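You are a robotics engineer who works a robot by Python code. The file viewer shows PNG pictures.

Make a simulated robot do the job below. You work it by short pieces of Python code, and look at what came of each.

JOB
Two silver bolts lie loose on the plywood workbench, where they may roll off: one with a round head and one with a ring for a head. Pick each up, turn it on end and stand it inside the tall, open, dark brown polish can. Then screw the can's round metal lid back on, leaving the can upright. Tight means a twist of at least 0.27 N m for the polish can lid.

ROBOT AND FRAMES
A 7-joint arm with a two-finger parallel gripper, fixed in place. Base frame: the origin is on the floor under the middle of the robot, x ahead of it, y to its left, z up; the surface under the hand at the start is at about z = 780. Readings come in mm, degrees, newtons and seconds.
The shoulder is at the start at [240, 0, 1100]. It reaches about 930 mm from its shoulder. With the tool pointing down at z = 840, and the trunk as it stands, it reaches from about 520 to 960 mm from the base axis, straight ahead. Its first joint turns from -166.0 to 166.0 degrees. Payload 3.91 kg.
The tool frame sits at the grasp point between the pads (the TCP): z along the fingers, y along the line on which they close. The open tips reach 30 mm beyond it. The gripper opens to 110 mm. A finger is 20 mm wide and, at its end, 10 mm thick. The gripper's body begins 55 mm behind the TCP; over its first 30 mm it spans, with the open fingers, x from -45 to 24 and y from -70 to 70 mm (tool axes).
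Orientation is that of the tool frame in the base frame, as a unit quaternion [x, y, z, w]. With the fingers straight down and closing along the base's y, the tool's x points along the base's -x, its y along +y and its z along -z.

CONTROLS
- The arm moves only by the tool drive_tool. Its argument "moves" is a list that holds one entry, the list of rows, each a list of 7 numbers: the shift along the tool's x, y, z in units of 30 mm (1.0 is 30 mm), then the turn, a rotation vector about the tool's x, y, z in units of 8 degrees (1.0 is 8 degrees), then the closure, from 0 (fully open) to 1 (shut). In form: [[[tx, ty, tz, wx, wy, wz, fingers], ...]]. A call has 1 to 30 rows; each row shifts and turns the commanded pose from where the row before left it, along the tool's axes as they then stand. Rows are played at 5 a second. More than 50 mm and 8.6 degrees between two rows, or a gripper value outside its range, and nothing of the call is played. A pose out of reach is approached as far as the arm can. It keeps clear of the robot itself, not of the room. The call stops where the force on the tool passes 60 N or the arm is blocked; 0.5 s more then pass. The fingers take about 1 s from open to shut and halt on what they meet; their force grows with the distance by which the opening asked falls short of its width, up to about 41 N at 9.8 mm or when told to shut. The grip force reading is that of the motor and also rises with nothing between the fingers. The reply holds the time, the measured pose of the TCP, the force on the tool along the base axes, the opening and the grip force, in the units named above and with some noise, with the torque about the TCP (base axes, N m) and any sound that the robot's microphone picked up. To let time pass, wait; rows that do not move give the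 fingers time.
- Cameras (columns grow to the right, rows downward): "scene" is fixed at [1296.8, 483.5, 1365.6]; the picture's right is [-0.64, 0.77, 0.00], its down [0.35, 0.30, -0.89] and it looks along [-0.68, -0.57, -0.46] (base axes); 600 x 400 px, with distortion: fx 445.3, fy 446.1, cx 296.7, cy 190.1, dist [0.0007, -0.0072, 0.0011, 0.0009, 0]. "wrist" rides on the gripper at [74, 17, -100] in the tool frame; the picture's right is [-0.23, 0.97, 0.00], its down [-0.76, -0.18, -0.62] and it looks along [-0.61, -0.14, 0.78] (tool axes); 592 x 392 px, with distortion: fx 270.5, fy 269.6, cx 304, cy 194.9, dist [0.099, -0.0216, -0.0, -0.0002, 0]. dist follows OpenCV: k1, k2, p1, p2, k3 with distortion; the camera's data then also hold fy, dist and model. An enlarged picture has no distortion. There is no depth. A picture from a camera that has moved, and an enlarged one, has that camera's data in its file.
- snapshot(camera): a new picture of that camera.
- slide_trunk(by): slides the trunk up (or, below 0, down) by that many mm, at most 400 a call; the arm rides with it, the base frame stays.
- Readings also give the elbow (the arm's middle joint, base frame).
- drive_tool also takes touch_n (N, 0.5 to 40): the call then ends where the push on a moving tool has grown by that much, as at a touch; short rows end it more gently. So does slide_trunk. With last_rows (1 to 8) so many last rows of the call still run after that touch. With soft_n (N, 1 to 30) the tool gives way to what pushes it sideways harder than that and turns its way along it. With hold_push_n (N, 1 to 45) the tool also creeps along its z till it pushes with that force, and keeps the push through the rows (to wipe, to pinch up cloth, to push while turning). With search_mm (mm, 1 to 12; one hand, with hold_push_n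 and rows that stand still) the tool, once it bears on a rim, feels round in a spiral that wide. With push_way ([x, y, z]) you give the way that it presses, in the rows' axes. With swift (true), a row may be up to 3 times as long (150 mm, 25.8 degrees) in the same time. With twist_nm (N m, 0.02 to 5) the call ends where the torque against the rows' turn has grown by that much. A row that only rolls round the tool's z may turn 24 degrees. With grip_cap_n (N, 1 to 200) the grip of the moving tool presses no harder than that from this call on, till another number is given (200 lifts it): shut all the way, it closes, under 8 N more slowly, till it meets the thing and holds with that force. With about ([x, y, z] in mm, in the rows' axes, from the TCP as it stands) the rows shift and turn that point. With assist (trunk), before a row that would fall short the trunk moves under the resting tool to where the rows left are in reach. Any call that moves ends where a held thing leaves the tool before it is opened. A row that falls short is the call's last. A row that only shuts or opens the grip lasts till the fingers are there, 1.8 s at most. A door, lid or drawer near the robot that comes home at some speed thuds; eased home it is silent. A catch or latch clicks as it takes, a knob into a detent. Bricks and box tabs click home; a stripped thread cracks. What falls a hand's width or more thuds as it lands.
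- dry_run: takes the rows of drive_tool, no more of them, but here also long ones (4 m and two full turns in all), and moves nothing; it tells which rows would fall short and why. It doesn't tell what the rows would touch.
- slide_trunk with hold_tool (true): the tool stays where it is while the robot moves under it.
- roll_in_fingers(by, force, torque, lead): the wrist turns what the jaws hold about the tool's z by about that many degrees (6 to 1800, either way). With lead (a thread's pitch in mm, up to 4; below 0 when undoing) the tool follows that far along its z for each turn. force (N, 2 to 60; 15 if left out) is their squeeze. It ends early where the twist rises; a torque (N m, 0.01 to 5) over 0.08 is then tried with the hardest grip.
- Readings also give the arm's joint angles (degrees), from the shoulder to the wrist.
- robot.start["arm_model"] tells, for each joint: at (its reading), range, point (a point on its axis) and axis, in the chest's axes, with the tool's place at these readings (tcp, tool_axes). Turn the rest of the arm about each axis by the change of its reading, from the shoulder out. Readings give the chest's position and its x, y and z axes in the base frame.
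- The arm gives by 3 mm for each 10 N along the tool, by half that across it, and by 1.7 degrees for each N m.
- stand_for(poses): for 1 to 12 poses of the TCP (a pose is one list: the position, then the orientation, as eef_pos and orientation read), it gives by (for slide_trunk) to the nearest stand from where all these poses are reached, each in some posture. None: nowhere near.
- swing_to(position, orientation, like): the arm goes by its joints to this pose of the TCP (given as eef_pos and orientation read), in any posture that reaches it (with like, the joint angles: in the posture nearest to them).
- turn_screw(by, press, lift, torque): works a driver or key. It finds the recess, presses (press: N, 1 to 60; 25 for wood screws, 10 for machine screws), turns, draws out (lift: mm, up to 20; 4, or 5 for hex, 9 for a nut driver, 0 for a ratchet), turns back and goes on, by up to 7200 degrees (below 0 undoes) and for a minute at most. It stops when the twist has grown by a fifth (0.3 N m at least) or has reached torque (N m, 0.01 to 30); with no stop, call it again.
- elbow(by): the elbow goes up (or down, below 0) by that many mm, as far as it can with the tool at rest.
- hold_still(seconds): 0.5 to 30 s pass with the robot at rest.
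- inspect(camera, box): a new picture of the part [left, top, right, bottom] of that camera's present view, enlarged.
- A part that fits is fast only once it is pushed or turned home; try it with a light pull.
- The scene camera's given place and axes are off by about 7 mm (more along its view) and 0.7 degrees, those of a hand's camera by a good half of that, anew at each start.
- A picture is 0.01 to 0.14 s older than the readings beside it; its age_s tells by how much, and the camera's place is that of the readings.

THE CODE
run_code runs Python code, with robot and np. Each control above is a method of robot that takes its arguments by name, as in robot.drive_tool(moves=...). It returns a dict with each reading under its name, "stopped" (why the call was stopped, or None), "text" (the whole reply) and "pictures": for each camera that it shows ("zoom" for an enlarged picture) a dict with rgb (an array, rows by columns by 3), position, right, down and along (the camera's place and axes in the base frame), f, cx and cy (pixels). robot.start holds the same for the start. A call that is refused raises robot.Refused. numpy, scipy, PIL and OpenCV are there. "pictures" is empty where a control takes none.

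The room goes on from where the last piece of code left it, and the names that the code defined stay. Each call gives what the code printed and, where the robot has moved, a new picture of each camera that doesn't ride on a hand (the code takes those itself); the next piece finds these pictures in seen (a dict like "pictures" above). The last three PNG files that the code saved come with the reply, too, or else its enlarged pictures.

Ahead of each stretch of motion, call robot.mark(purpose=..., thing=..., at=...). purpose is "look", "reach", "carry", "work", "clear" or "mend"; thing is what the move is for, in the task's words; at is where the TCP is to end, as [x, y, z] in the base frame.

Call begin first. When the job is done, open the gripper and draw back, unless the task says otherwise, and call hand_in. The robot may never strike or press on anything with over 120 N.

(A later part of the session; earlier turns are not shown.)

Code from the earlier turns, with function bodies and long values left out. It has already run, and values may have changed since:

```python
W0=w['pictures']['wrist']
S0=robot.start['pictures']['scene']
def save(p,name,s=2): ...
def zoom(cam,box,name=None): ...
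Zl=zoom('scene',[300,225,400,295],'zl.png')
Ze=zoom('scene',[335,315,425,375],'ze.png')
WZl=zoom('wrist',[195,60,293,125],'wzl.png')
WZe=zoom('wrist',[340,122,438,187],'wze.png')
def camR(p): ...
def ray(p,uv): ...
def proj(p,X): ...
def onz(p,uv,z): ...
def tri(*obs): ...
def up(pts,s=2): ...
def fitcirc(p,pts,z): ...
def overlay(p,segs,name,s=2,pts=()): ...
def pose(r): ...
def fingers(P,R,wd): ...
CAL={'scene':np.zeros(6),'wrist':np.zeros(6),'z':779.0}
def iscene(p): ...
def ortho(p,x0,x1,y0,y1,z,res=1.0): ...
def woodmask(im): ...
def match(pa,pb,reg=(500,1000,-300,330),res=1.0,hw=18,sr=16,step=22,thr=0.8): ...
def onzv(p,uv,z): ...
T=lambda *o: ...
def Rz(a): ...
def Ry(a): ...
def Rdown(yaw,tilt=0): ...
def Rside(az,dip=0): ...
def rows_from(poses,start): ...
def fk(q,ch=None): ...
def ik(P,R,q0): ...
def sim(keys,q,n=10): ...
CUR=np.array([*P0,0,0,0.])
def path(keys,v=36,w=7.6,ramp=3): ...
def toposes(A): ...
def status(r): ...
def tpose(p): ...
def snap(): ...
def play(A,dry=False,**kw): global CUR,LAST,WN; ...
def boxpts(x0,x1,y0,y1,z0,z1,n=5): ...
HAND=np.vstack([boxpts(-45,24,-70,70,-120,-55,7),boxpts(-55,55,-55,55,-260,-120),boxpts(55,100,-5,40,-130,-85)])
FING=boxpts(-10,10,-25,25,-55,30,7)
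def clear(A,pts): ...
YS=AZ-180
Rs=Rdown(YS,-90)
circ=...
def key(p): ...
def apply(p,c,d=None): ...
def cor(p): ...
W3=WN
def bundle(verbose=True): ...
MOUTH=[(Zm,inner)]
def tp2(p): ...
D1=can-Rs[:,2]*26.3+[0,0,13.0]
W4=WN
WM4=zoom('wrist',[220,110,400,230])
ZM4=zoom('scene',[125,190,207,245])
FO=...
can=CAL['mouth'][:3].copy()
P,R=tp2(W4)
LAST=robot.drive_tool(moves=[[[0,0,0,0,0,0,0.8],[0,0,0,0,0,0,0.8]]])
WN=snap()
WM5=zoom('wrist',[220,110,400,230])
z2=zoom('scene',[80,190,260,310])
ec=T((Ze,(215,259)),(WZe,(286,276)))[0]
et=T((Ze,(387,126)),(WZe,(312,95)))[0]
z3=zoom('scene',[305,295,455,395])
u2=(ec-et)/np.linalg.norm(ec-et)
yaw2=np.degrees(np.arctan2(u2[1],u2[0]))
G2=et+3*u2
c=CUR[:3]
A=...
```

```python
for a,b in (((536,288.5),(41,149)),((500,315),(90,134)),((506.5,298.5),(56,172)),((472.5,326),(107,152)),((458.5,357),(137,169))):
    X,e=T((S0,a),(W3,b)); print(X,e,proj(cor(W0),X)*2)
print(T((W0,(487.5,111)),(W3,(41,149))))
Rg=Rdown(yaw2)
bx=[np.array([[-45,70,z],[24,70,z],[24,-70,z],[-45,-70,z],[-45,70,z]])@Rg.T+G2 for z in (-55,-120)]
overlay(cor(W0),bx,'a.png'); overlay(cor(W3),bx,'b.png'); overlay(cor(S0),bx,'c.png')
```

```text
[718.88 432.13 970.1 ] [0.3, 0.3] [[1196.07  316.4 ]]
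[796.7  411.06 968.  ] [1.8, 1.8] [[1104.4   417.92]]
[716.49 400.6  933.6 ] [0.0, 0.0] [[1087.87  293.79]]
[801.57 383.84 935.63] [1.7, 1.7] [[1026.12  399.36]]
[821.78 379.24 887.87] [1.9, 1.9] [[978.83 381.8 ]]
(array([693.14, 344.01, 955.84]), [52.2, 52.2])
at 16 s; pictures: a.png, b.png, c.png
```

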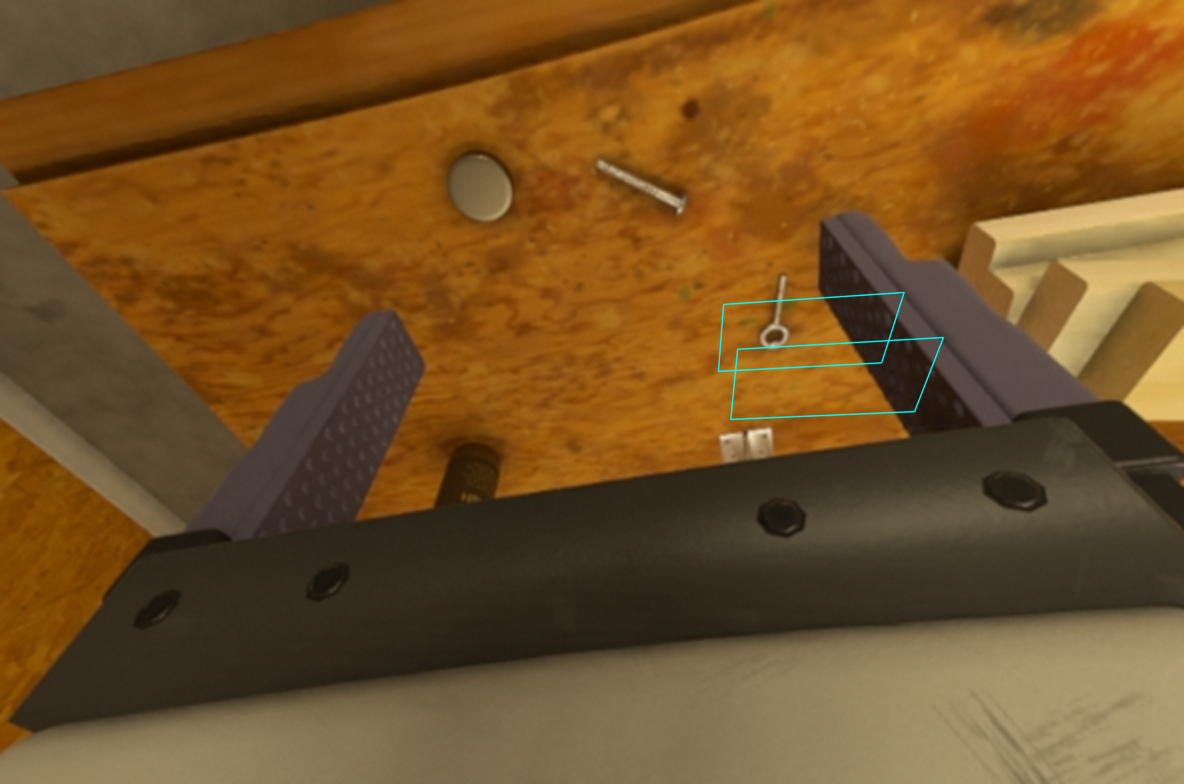

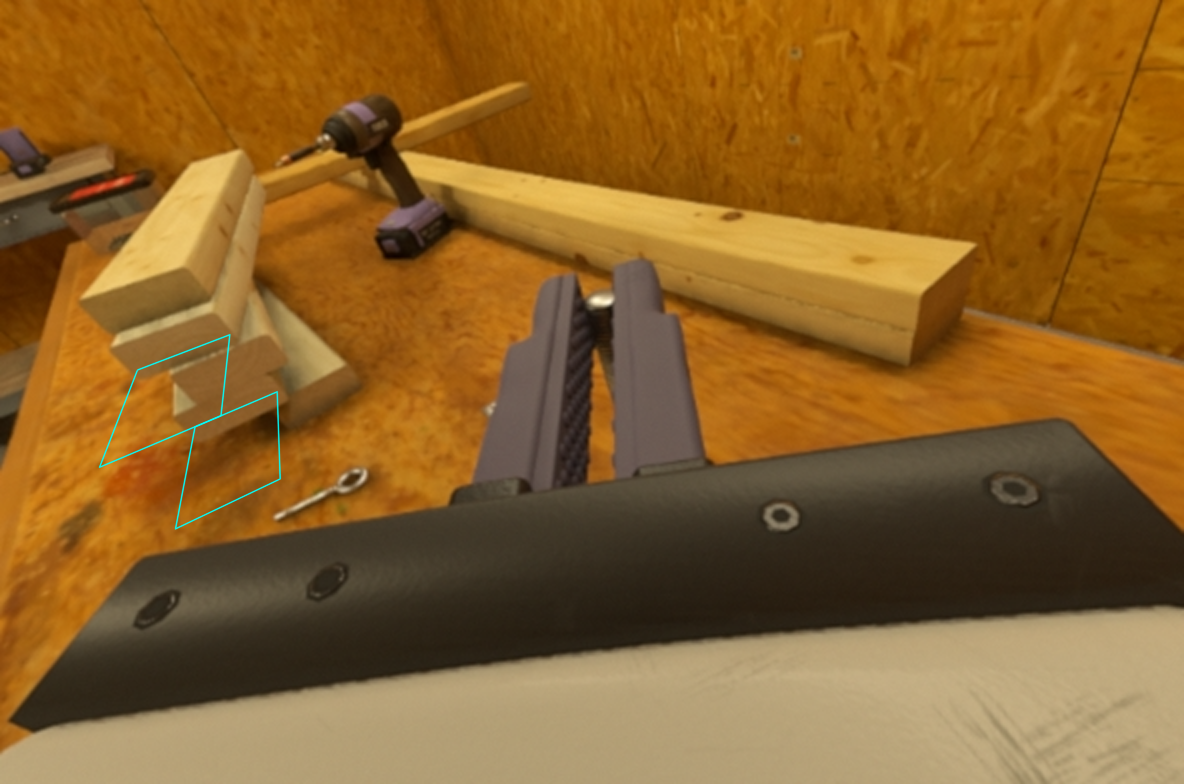

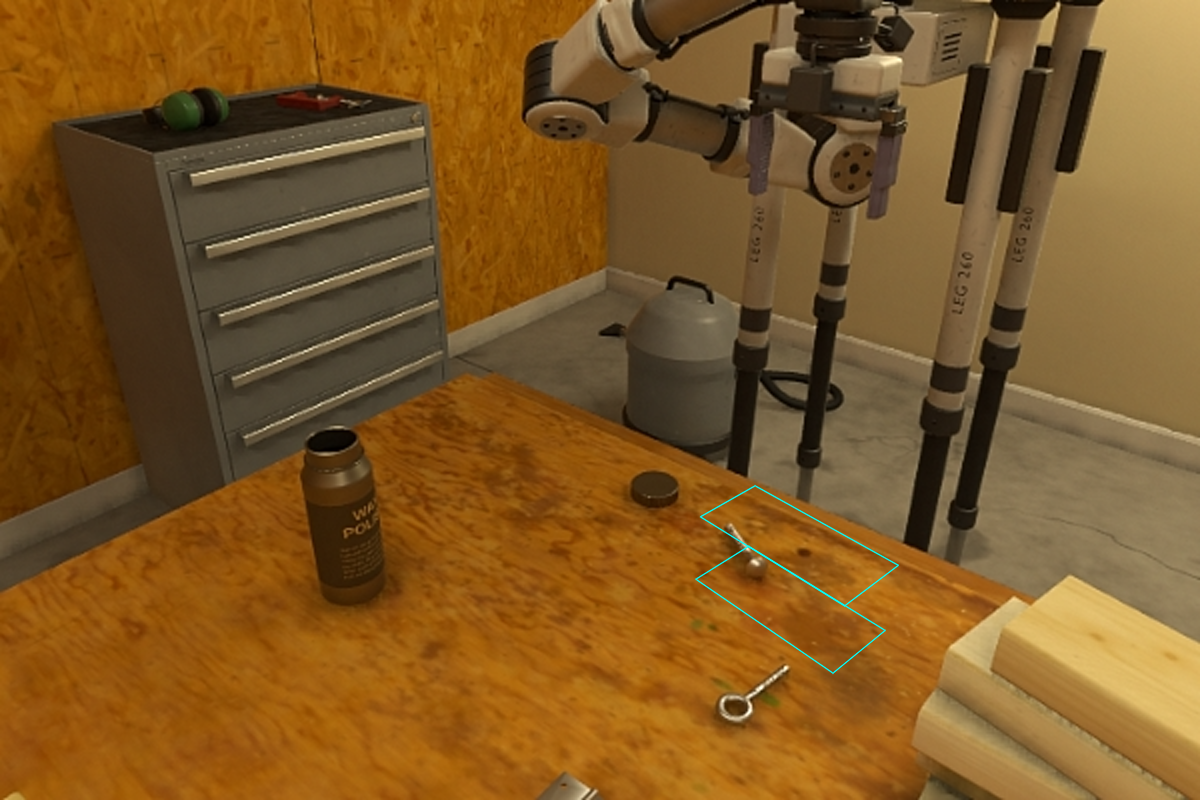

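```python
A=path([[c[0]-18,c[1]+2,c[2]+32,YS+5,-85,0.78],[780,70,1000,-64,-30,0.74],[G2[0],G2[1],G2[2]+30,yaw2,0,0.74]],v=32,w=8.0,ramp=2)
print(len(A),clear(A,FING),clear(A,HAND))
if play(A,dry=True):
    robot.mark(purpose='reach',thing='silver bolt with a ring for a head',at=G2.tolist())
    play(A); W6=WN
    WZ6=zoom('wrist',[190,70,430,230]); overlay(cor(WZ6),[np.array([ec,et]),circ(ec,16.5)],'a.png')
    Z6=zoom('scene',[330,300,435,370]); overlay(cor(Z6),[np.array([ec,et]),circ(ec,16.5)]+fingers(*tpose(WN),LAST['grip_width']+1),'b.png')
```

```text
22 [ 11.  28.  31.  30.  34.  50.  68.  88. 108. 131. 156. 183. 209. 231. 247. 264. 282. 301. 320. 339. 352. 358.] [ 53.  60.  65.  60.  49.  40.  41.  49.  61.  85. 115. 147. 174. 196. 209. 220. 232. 247. 263. 282. 295. 302.]
22 every row is in reach
t: 20.7
eef_pos: [747.2, 248.4, 839.7]
orientation: [0.08, 0.997, -0.001, 0.0]
force: [0.0, -1.5, 0.7]
wrist_torque: [0.02, -0.04, 0.02]
grip_width: 28.3
grasp_force: 0.0
joint angles: [17.0, 93.1, -101.5, 88.0, -86.4, 78.8, -100.5]
elbow: [593.3, -72.3, 1113.5]
joints allow a turn about the tool's z of: [290.0, -70.0]
chest position: [139.6, -0.2, 1101.5]
true [746.24 246.85 840.72] err [ 1.12 -1.48 -0.58] [-0.23  0.24 -0.12]
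at 21 s; pictures: scene, a.png, b.png
```

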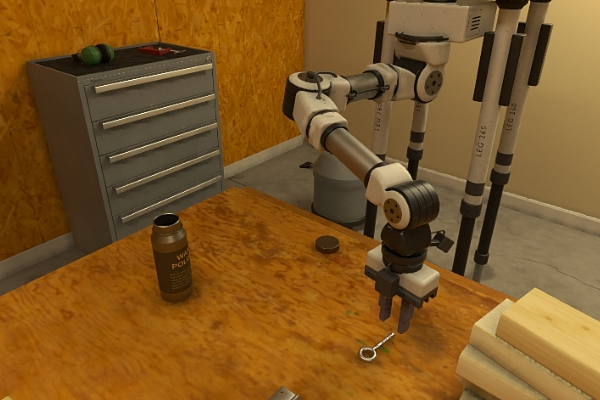

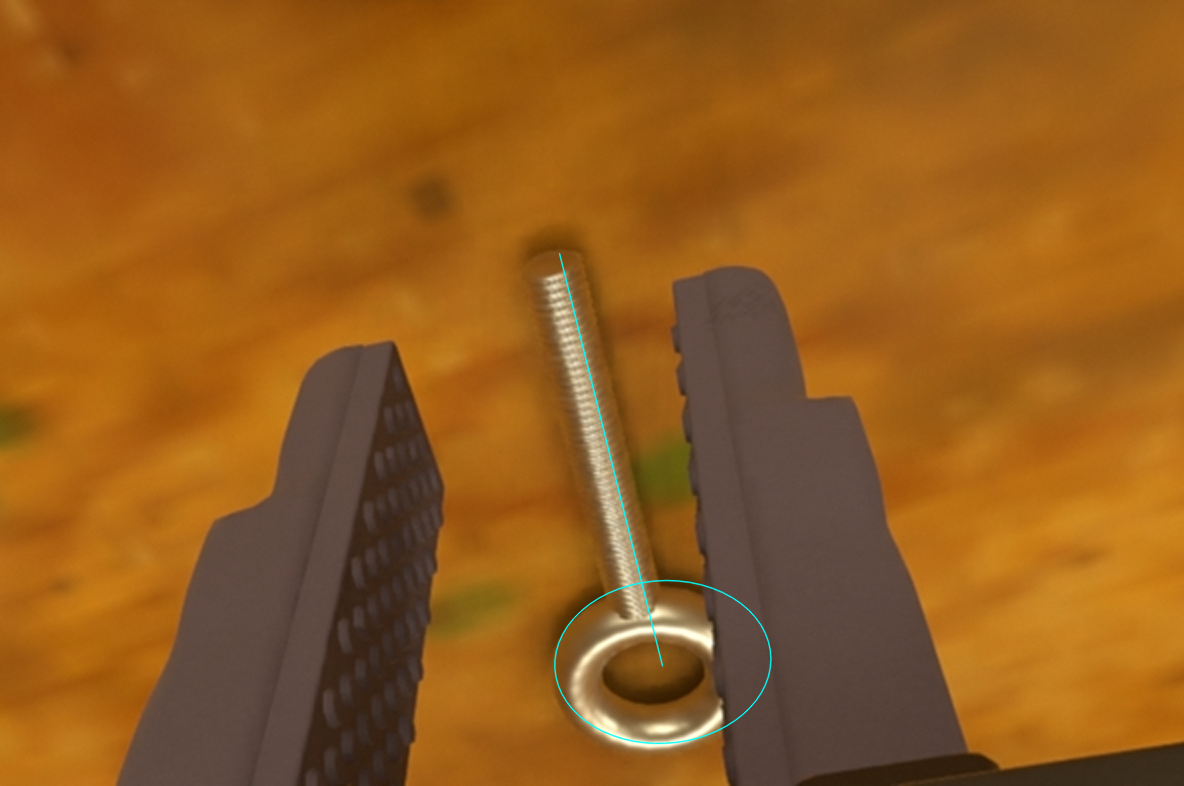

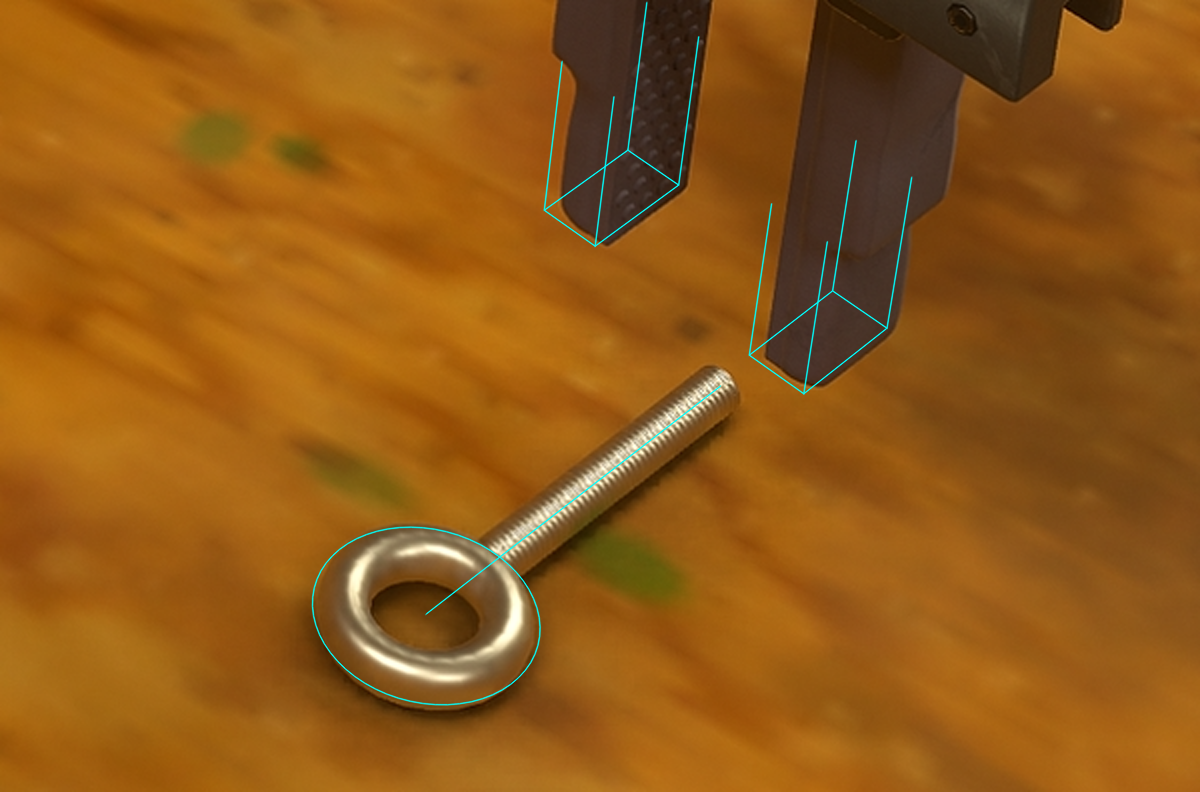

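```python
e1=onz(cor(WZ6),up([(555,264)])[0],784.7); e2=onz(cor(WZ6),up([(653,671)])[0],784.7); print(e1,e2)
G2=(et+e1)/2+3.5*u2; G2[2]=811.2
CUR[:3]=tpose(WN)[0]
A=path([[*G2,yaw2,0,0.78]],v=12,ramp=2); A=np.vstack([A,[*G2,yaw2,0,1]])
robot.mark(purpose='reach',thing='silver bolt with a ring for a head',at=G2.tolist())
play(A)
z=zoom('wrist',[190,100,430,260]); save(z,'a.png')
z2=zoom('scene',[330,300,435,370]); save(z2,'b.png')
```

```text
[743.4  247.76 784.7 ] [810.48 236.28 784.7 ]
t: 22.6
eef_pos: [746.6, 248.6, 810.0]
orientation: [0.079, 0.997, 0.001, 0.003]
force: [0.5, 0.1, 1.1]
wrist_torque: [0.01, -0.04, 0.0]
grip_width: 6.1
grasp_force: 41.0
joint angles: [16.7, 90.9, -103.5, 87.4, -88.6, 76.3, -100.6]
elbow: [593.8, -71.7, 1098.7]
joints allow a turn about the tool's z of: [270.0, -70.0]
chest position: [139.6, -0.1, 1101.6]
true [747.   248.83 811.32] err [0.76 1.09 0.12] [ 0.1  -0.3   0.13]
at 23 s; pictures: scene, a.png, b.png
```

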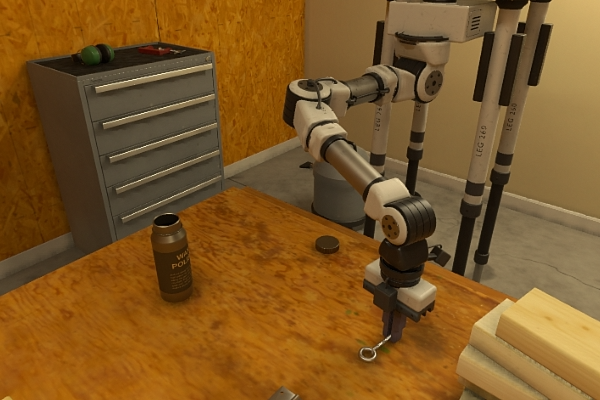

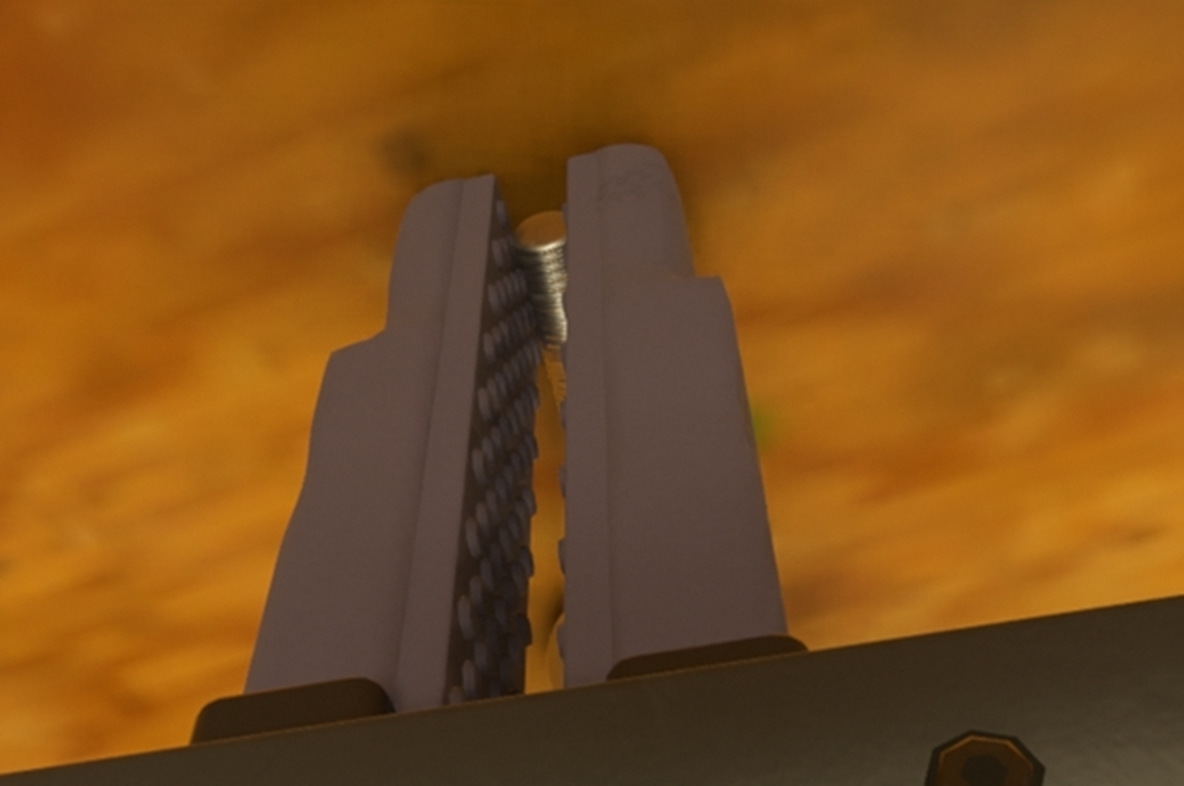

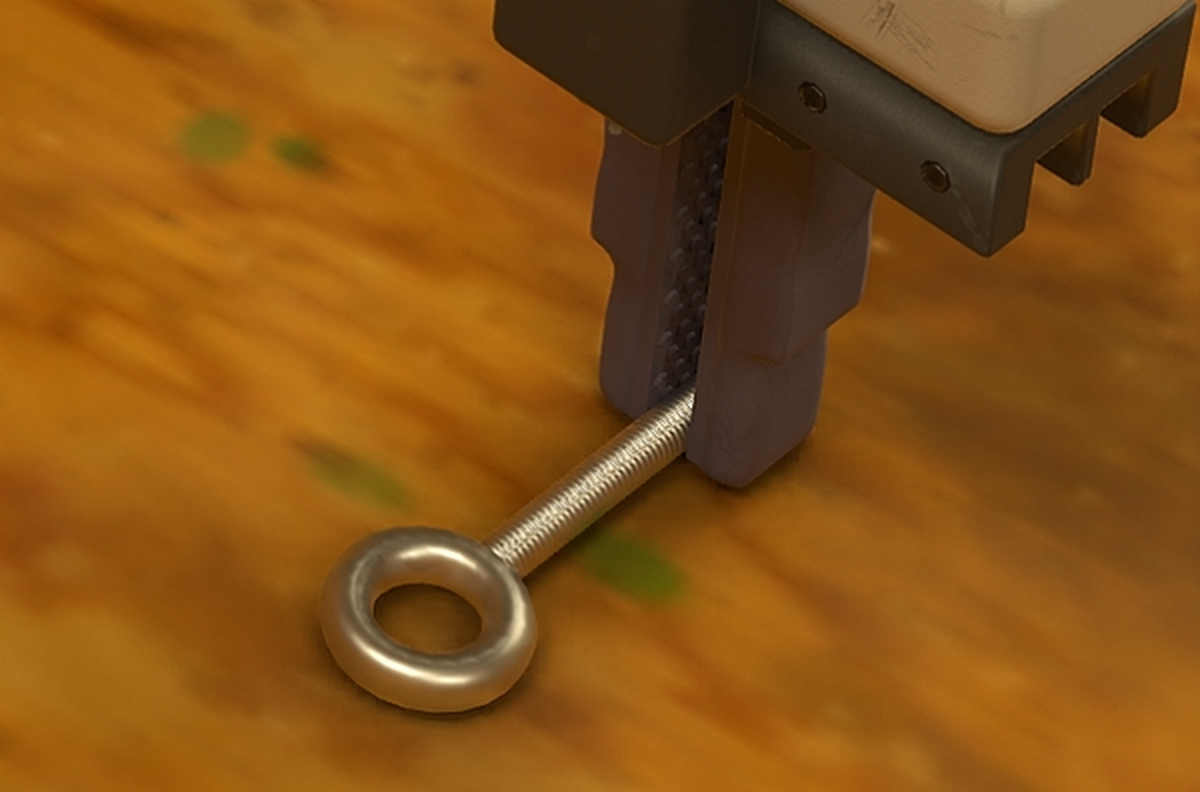

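```python
BOLT=boxpts(-83,0,-17,17,20,34,7)
H2=can-Rs[:,2]*26.8+[0,0,98]
A=path([[750,232,860,-14,-2,1],[800,50,1025,-66,-34,1],[*H2,YS,-90,1]],v=30,w=7.8,ramp=3)
print(len(A),clear(A,BOLT),clear(A,HAND))
if play(A,dry=True):
    robot.mark(purpose='carry',thing='silver bolt with a ring for a head',at=(H2-[0,0,85]).tolist())
    play(A); W7=WN
    Z7=zoom('scene',[95,145,230,235]); overlay(cor(Z7),[circ(can,21.5),np.array([can,can+[0,0,100]])],'b.png')
    WZ7=zoom('wrist',[215,125,405,251]); overlay(cor(WZ7),[np.array([can,can+[0,0,100]])],'a.png')
```

```text
25 [327. 321. 312. 294. 274. 252. 230. 208. 187. 168. 152. 134. 116. 100.  85.  71.  57.  44.  30.  17.   8.  11.  13.  14.  15.] [299. 294. 287. 273. 257. 241. 226. 213. 202. 191. 177. 159. 138. 117. 100.  90.  85.  81.  76.  73.  73.  74.  74.  73.  72.]
25 every row is in reach
t: 28.1
eef_pos: [899.7, -154.6, 1045.5]
orientation: [0.637, 0.308, 0.635, -0.31]
force: [-0.3, 0.3, -0.1]
wrist_torque: [-0.04, 0.02, 0.0]
grip_width: 6.1
grasp_force: 41.0
joint angles: [64.1, 69.0, -68.4, 72.4, -37.5, 51.9, -73.4]
elbow: [416.0, -293.6, 982.8]
joints allow a turn about the tool's z of: [300.0, -110.0]
chest position: [139.6, -0.1, 1101.0]
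true [ 899.63 -154.52 1046.07] err [-1.32 -1.14  0.28] [ 0.12  0.14 -0.1 ]
at 28 s; pictures: scene, b.png, a.png
```

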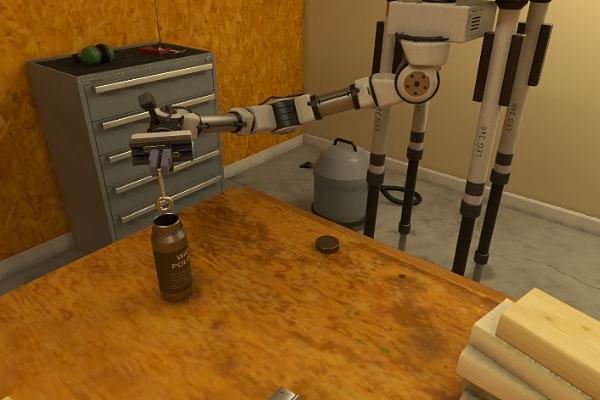

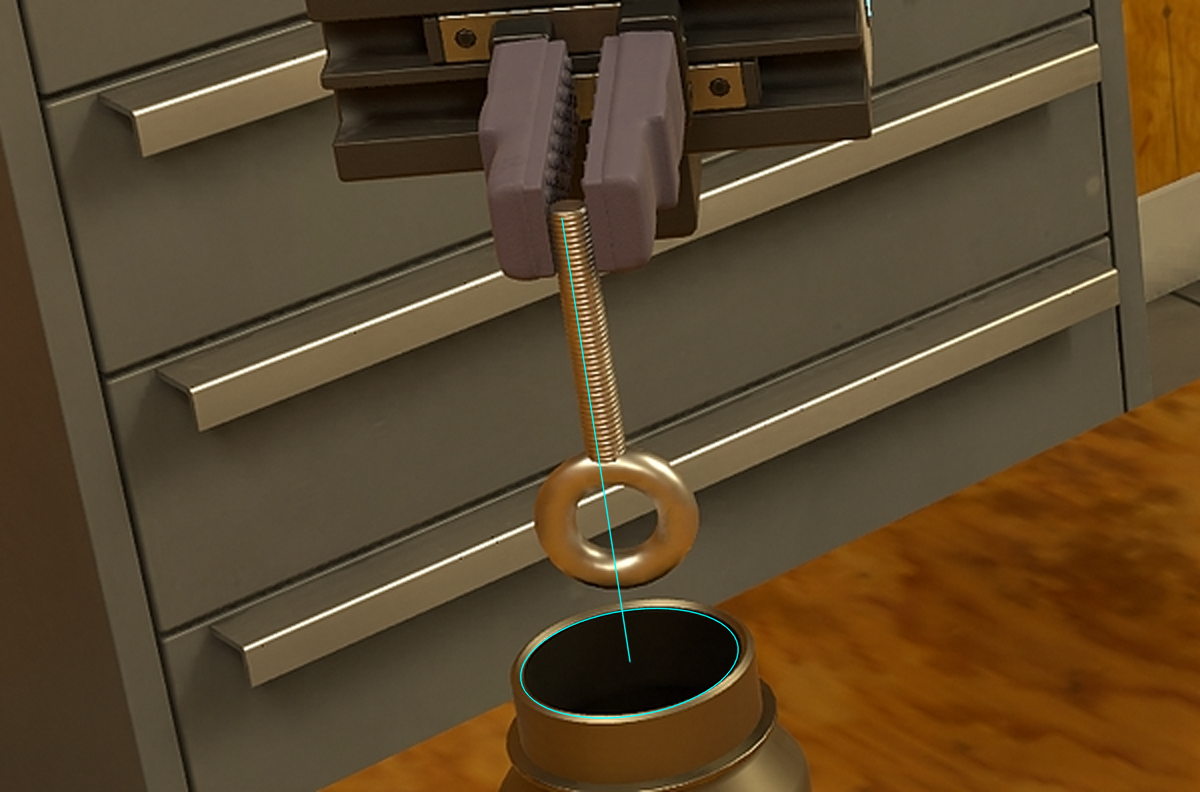

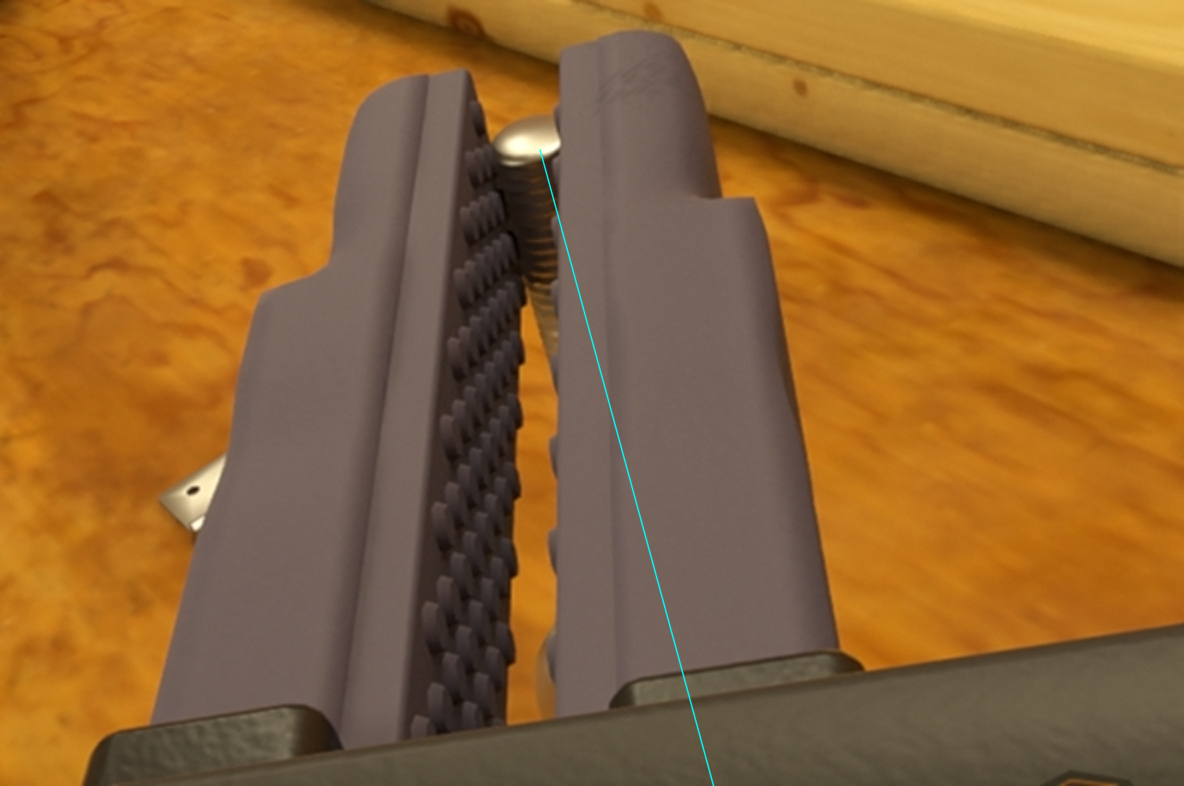

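```python
Pn,_=tpose(WN); CUR[:3]=Pn
Hc=Pn+np.array([0.85,-0.52,0])*1.5+Rs[:,2]*1.0
E=Hc+Rs[:,2]*9.5; E[2]=can[2]+12.8
A=path([[Hc[0],Hc[1],1034,YS,-90,1],[Hc[0],Hc[1],985,YS,-90,1],[*E,YS,-90,1]],v=11,ramp=2); print(A[:,:3])
robot.mark(purpose='carry',thing='silver bolt with a ring for a head',at=E.tolist())
play(A); W8=WN
WM8=zoom('wrist',[220,110,400,230]); overlay(cor(WM8),[circ(can,21.5)],'a.png')
ZM8=zoom('scene',[125,190,207,245]); overlay(cor(ZM8),[circ(can,21.5)],'b.png')
```

```text
[[ 900.37 -154.51 1042.49]
 [ 901.49 -154.51 1035.27]
 [ 901.53 -154.51 1024.31]
 [ 901.53 -154.51 1013.35]
 [ 901.53 -154.51 1002.38]
 [ 901.53 -154.51  991.42]
 [ 901.82 -154.14  980.48]
 [ 904.17 -151.13  970.24]
 [ 906.29 -148.41  963.8 ]
 [ 907.37 -147.02  960.59]]
t: 30.5
eef_pos: [907.3, -147.6, 958.7]
orientation: [0.638, 0.309, 0.633, -0.311]
force: [-0.2, -0.9, -1.4]
wrist_torque: [-0.01, 0.01, -0.01]
grip_width: 6.1
grasp_force: 40.7
joint angles: [61.6, 61.8, -68.9, 67.1, -39.1, 54.0, -81.9]
elbow: [421.6, -268.1, 941.0]
joints allow a turn about the tool's z of: [300.0, -100.0]
chest position: [139.7, -0.1, 1101.0]
true [ 907.11 -146.62  960.17] err [-0.26  0.41 -0.43] [0.05 0.26 0.  ]
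at 31 s; pictures: scene, a.png, b.png
```

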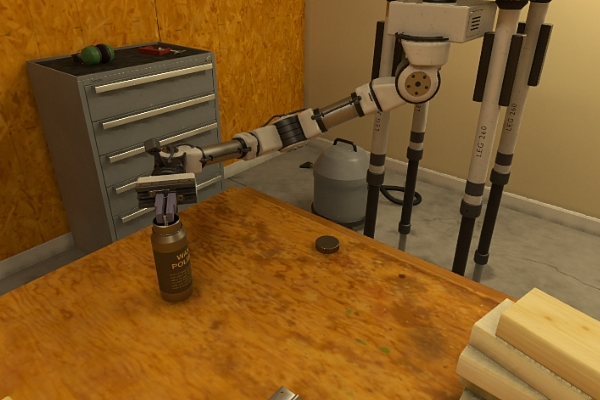

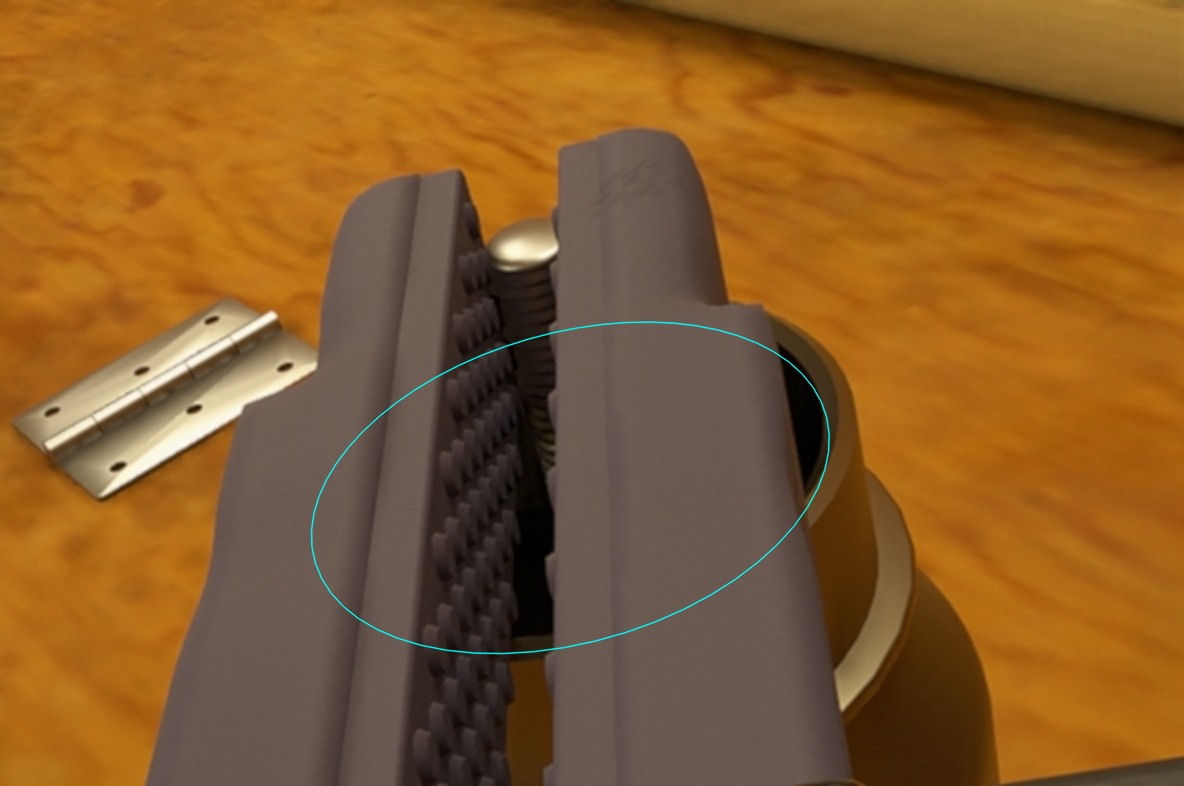

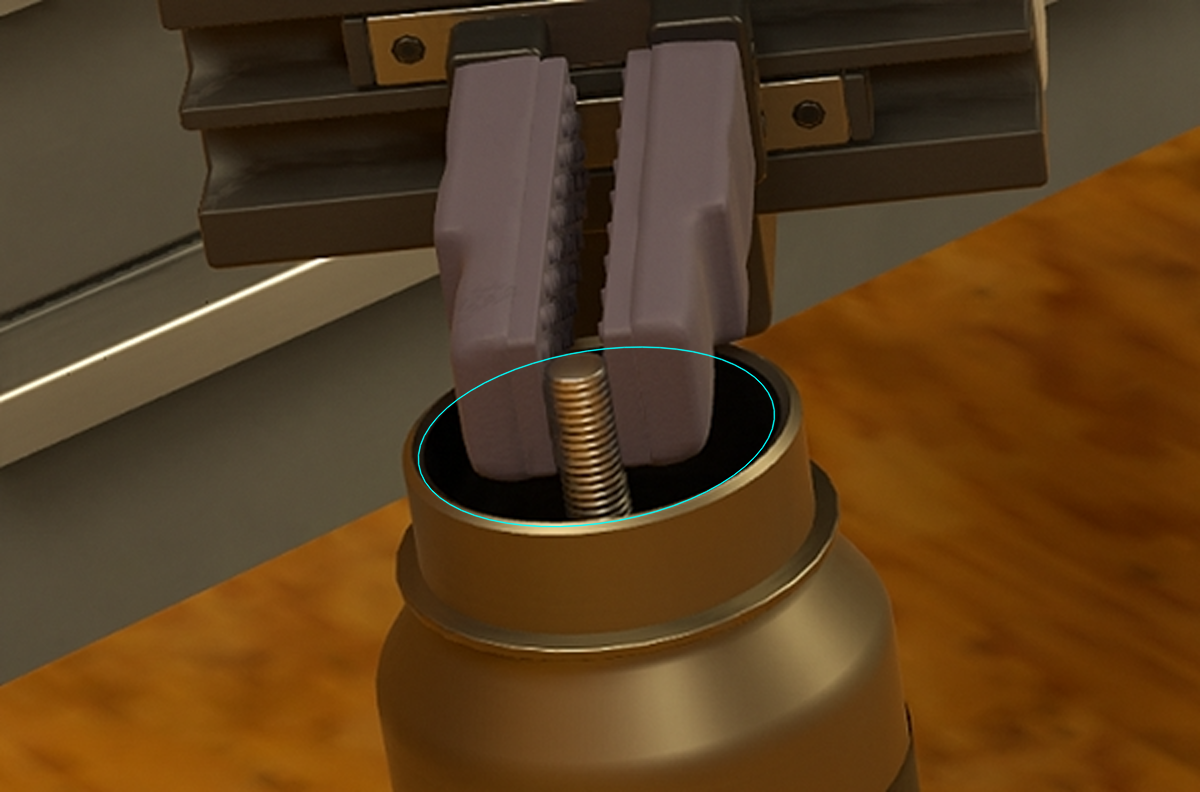

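```python
robot.mark(purpose='clear',thing='silver bolt with a ring for a head',at=E.tolist())
LAST=robot.drive_tool(moves=[[[0,0,0,0,0,0,0.8],[0,0,0,0,0,0,0.8]]]); print(LAST['text']); CUR[5]=0.8
WN=snap(); W9=WN
WM9=zoom('wrist',[220,110,400,230]); overlay(cor(WM9),[circ(can,21.5)],'a.png')
Z9=zoom('scene',[80,190,260,310]); overlay(cor(Z9),[circ(can,21.5)],'b.png')
lid=T((Zl,(172,97)),(WZl,(267,203)))[0]; print(lid)
ZL9=zoom('scene',[297,224,357,264]); overlay(cor(ZL9),[circ(lid,27),circ(lid,27,780.5)],'c.png')
```

```text
t: 31.9
eef_pos: [907.3, -147.6, 958.9]
orientation: [0.637, 0.312, 0.634, -0.308]
force: [-0.8, 0.3, 0.3]
mean force: [-0.14, 0.02, -0.1]
wrist_torque: [-0.04, -0.02, -0.01]
grip_width: 22.3
grasp_force: 0.0
joint angles: [61.6, 61.8, -68.8, 67.1, -39.2, 54.0, -82.2]
elbow: [421.6, -268.1, 941.0]
joints allow a turn about the tool's z of: [300.0, -100.0]
trunk travel left (down, up): [-615.0, 67.0]
chest position: [139.6, -0.1, 1101.0]
chest axes: [[1.0, 0.0, 0.0], [0.0, 1.0, 0.0], [0.0, 0.0, 1.0]]
[599.03   0.46 794.03]
at 32 s; pictures: scene, a.png, b.png, c.png
```

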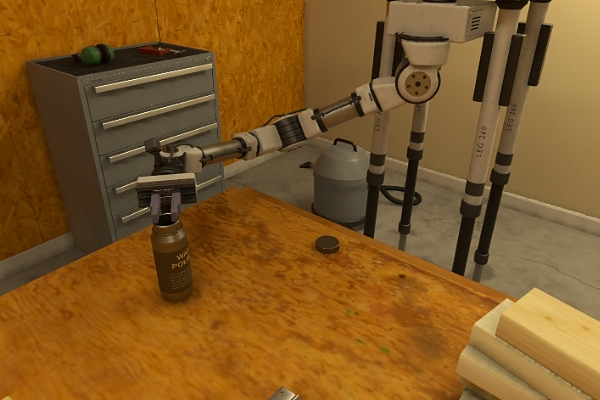

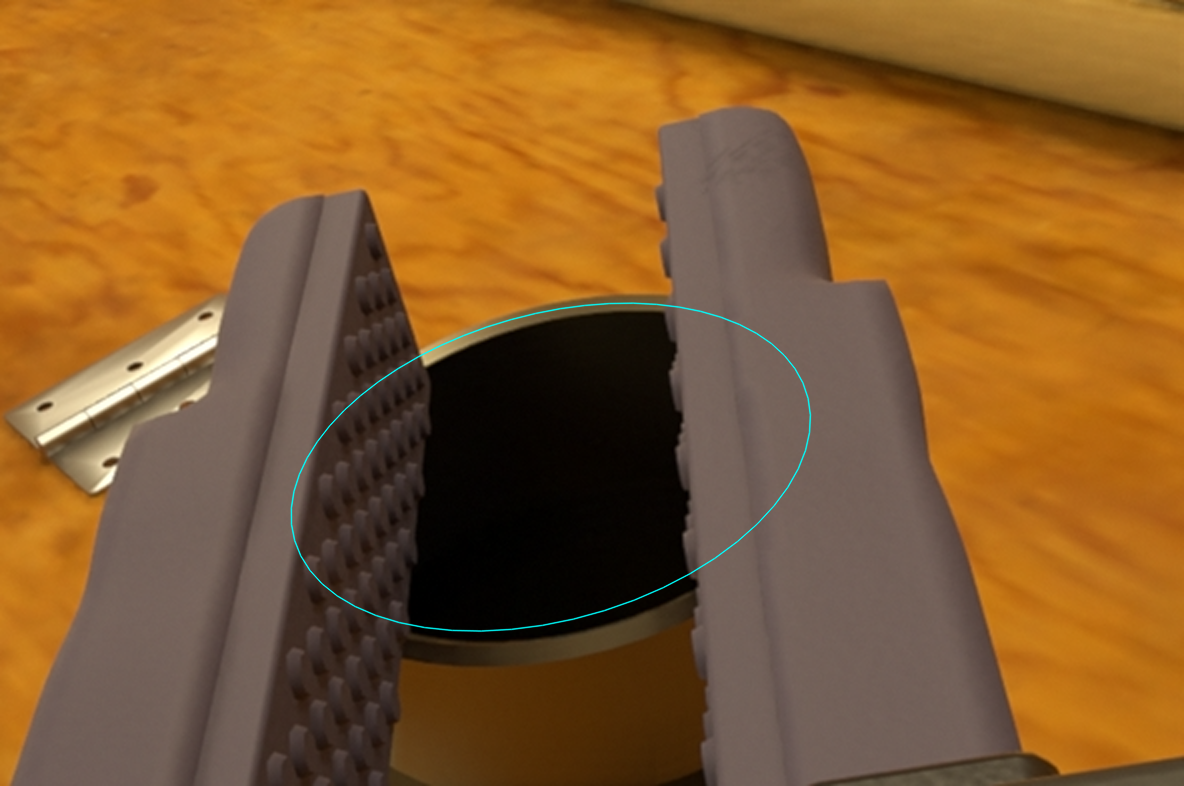

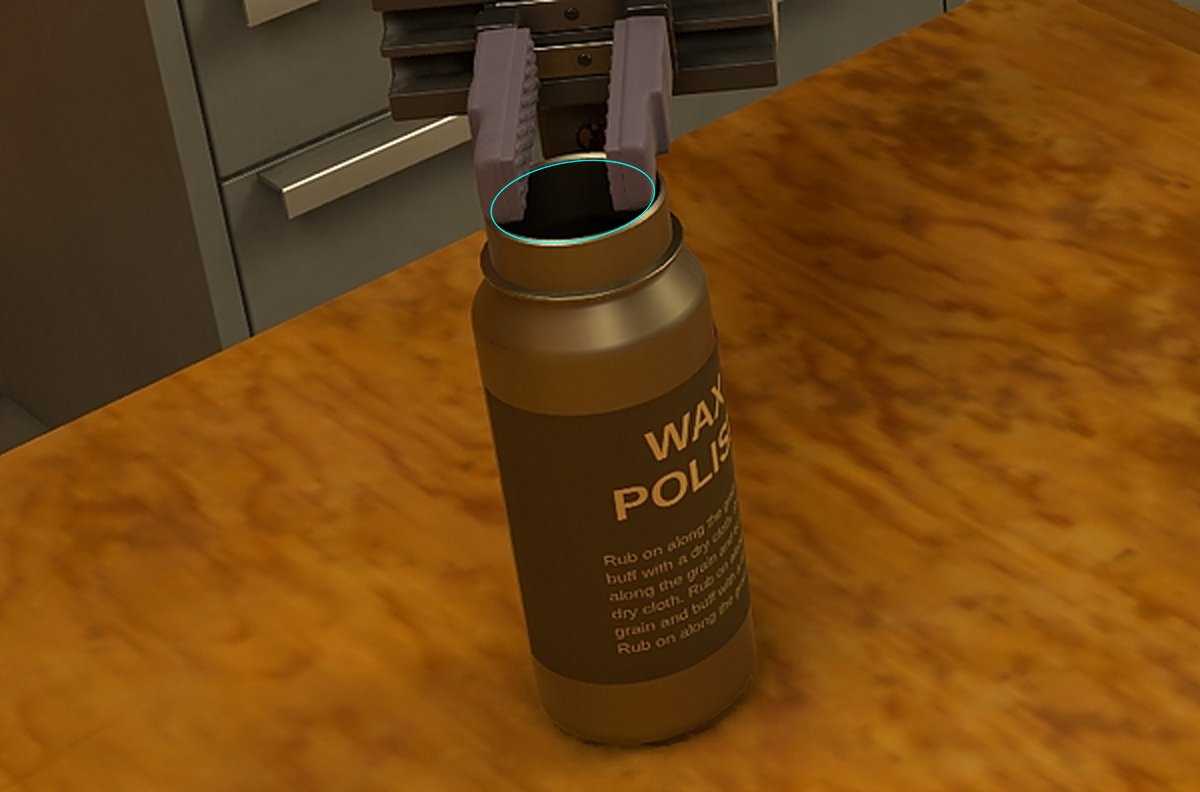

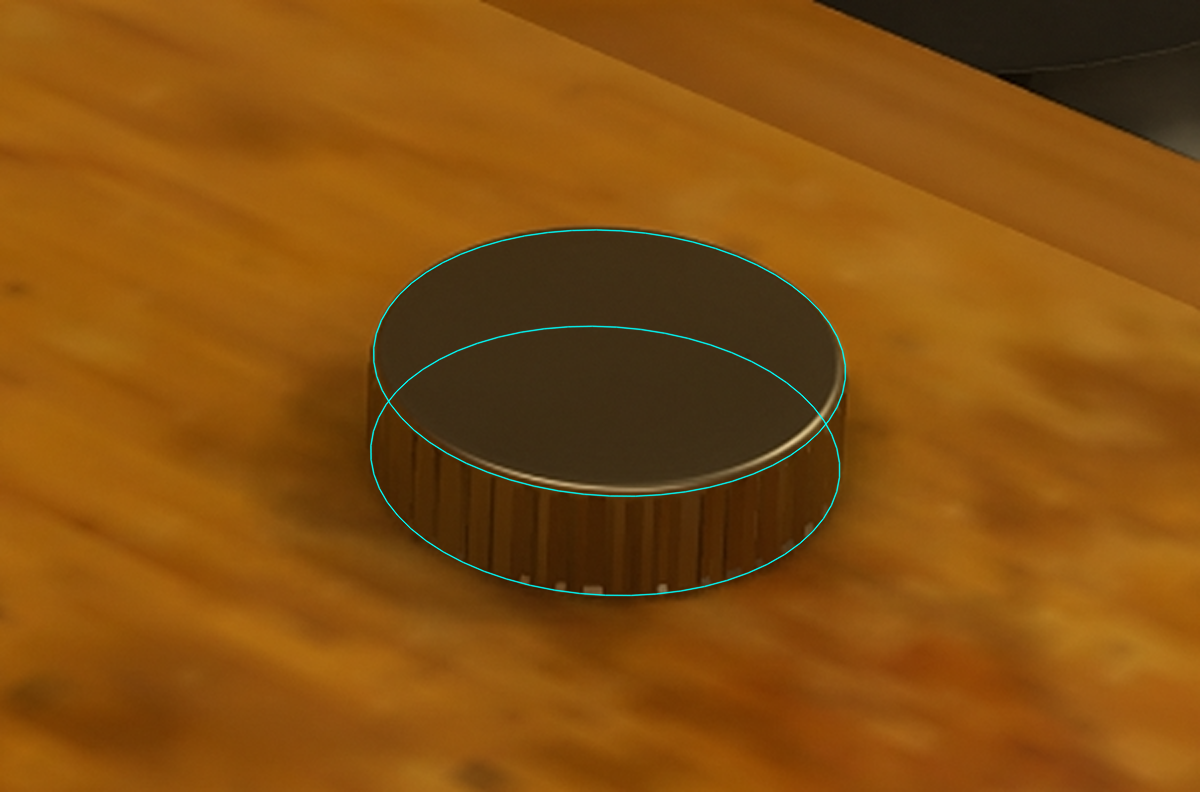

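```python
lid=np.array([599.0,0.2,794.3]); YL=-50
GL=np.array([lid[0],lid[1],813.0]); c=CUR[:3].copy()
FINGW=boxpts(-10,10,-35,35,-55,30,7)
A=path([[c[0]-24,c[1],c[2]+30,YS+3,-86,0.76],[720,-50,965,-80,-34,0.45],[GL[0],GL[1],GL[2]+32,YL,0,0.3]],v=30,w=7.8,ramp=2)
print(len(A),clear(A,FINGW),clear(A,HAND))
if play(A,dry=True):
    robot.mark(purpose='reach',thing="can's round metal lid",at=GL.tolist())
    play(A); W10=WN
    WZ10=zoom('wrist',[150,30,450,230]); overlay(cor(WZ10),[circ(lid,27)],'a.png')
    Z10=zoom('scene',[275,195,380,265]); overlay(cor(Z10),[circ(lid,27)]+fingers(*tpose(WN),LAST['grip_width']+1),'b.png')
```

```text
19 [ 11.  26.  29.  24.  27.  43.  62.  80.  97. 115. 133. 153. 172. 193. 216. 240. 264. 280. 288.] [ 43.  52.  66.  69.  66.  62.  60.  60.  65.  74.  87. 104. 123. 143. 165. 189. 213. 230. 239.]
19 every row is in reach
t: 36.1
eef_pos: [600.3, 2.8, 845.8]
orientation: [0.423, 0.906, 0.001, -0.002]
force: [0.4, -0.9, 0.1]
wrist_torque: [-0.01, -0.01, -0.02]
grip_width: 76.2
grasp_force: 0.0
joint angles: [63.1, 100.0, -103.2, 130.8, -90.7, 73.4, -63.4]
elbow: [430.4, -299.5, 1154.9]
joints allow a turn about the tool's z of: [230.0, -100.0]
chest position: [139.5, -0.3, 1099.0]
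true [599.51   0.6  847.33] err [0.51 0.4  2.33] [0.2  0.23 0.12]
at 36 s; pictures: scene, a.png, b.png
```

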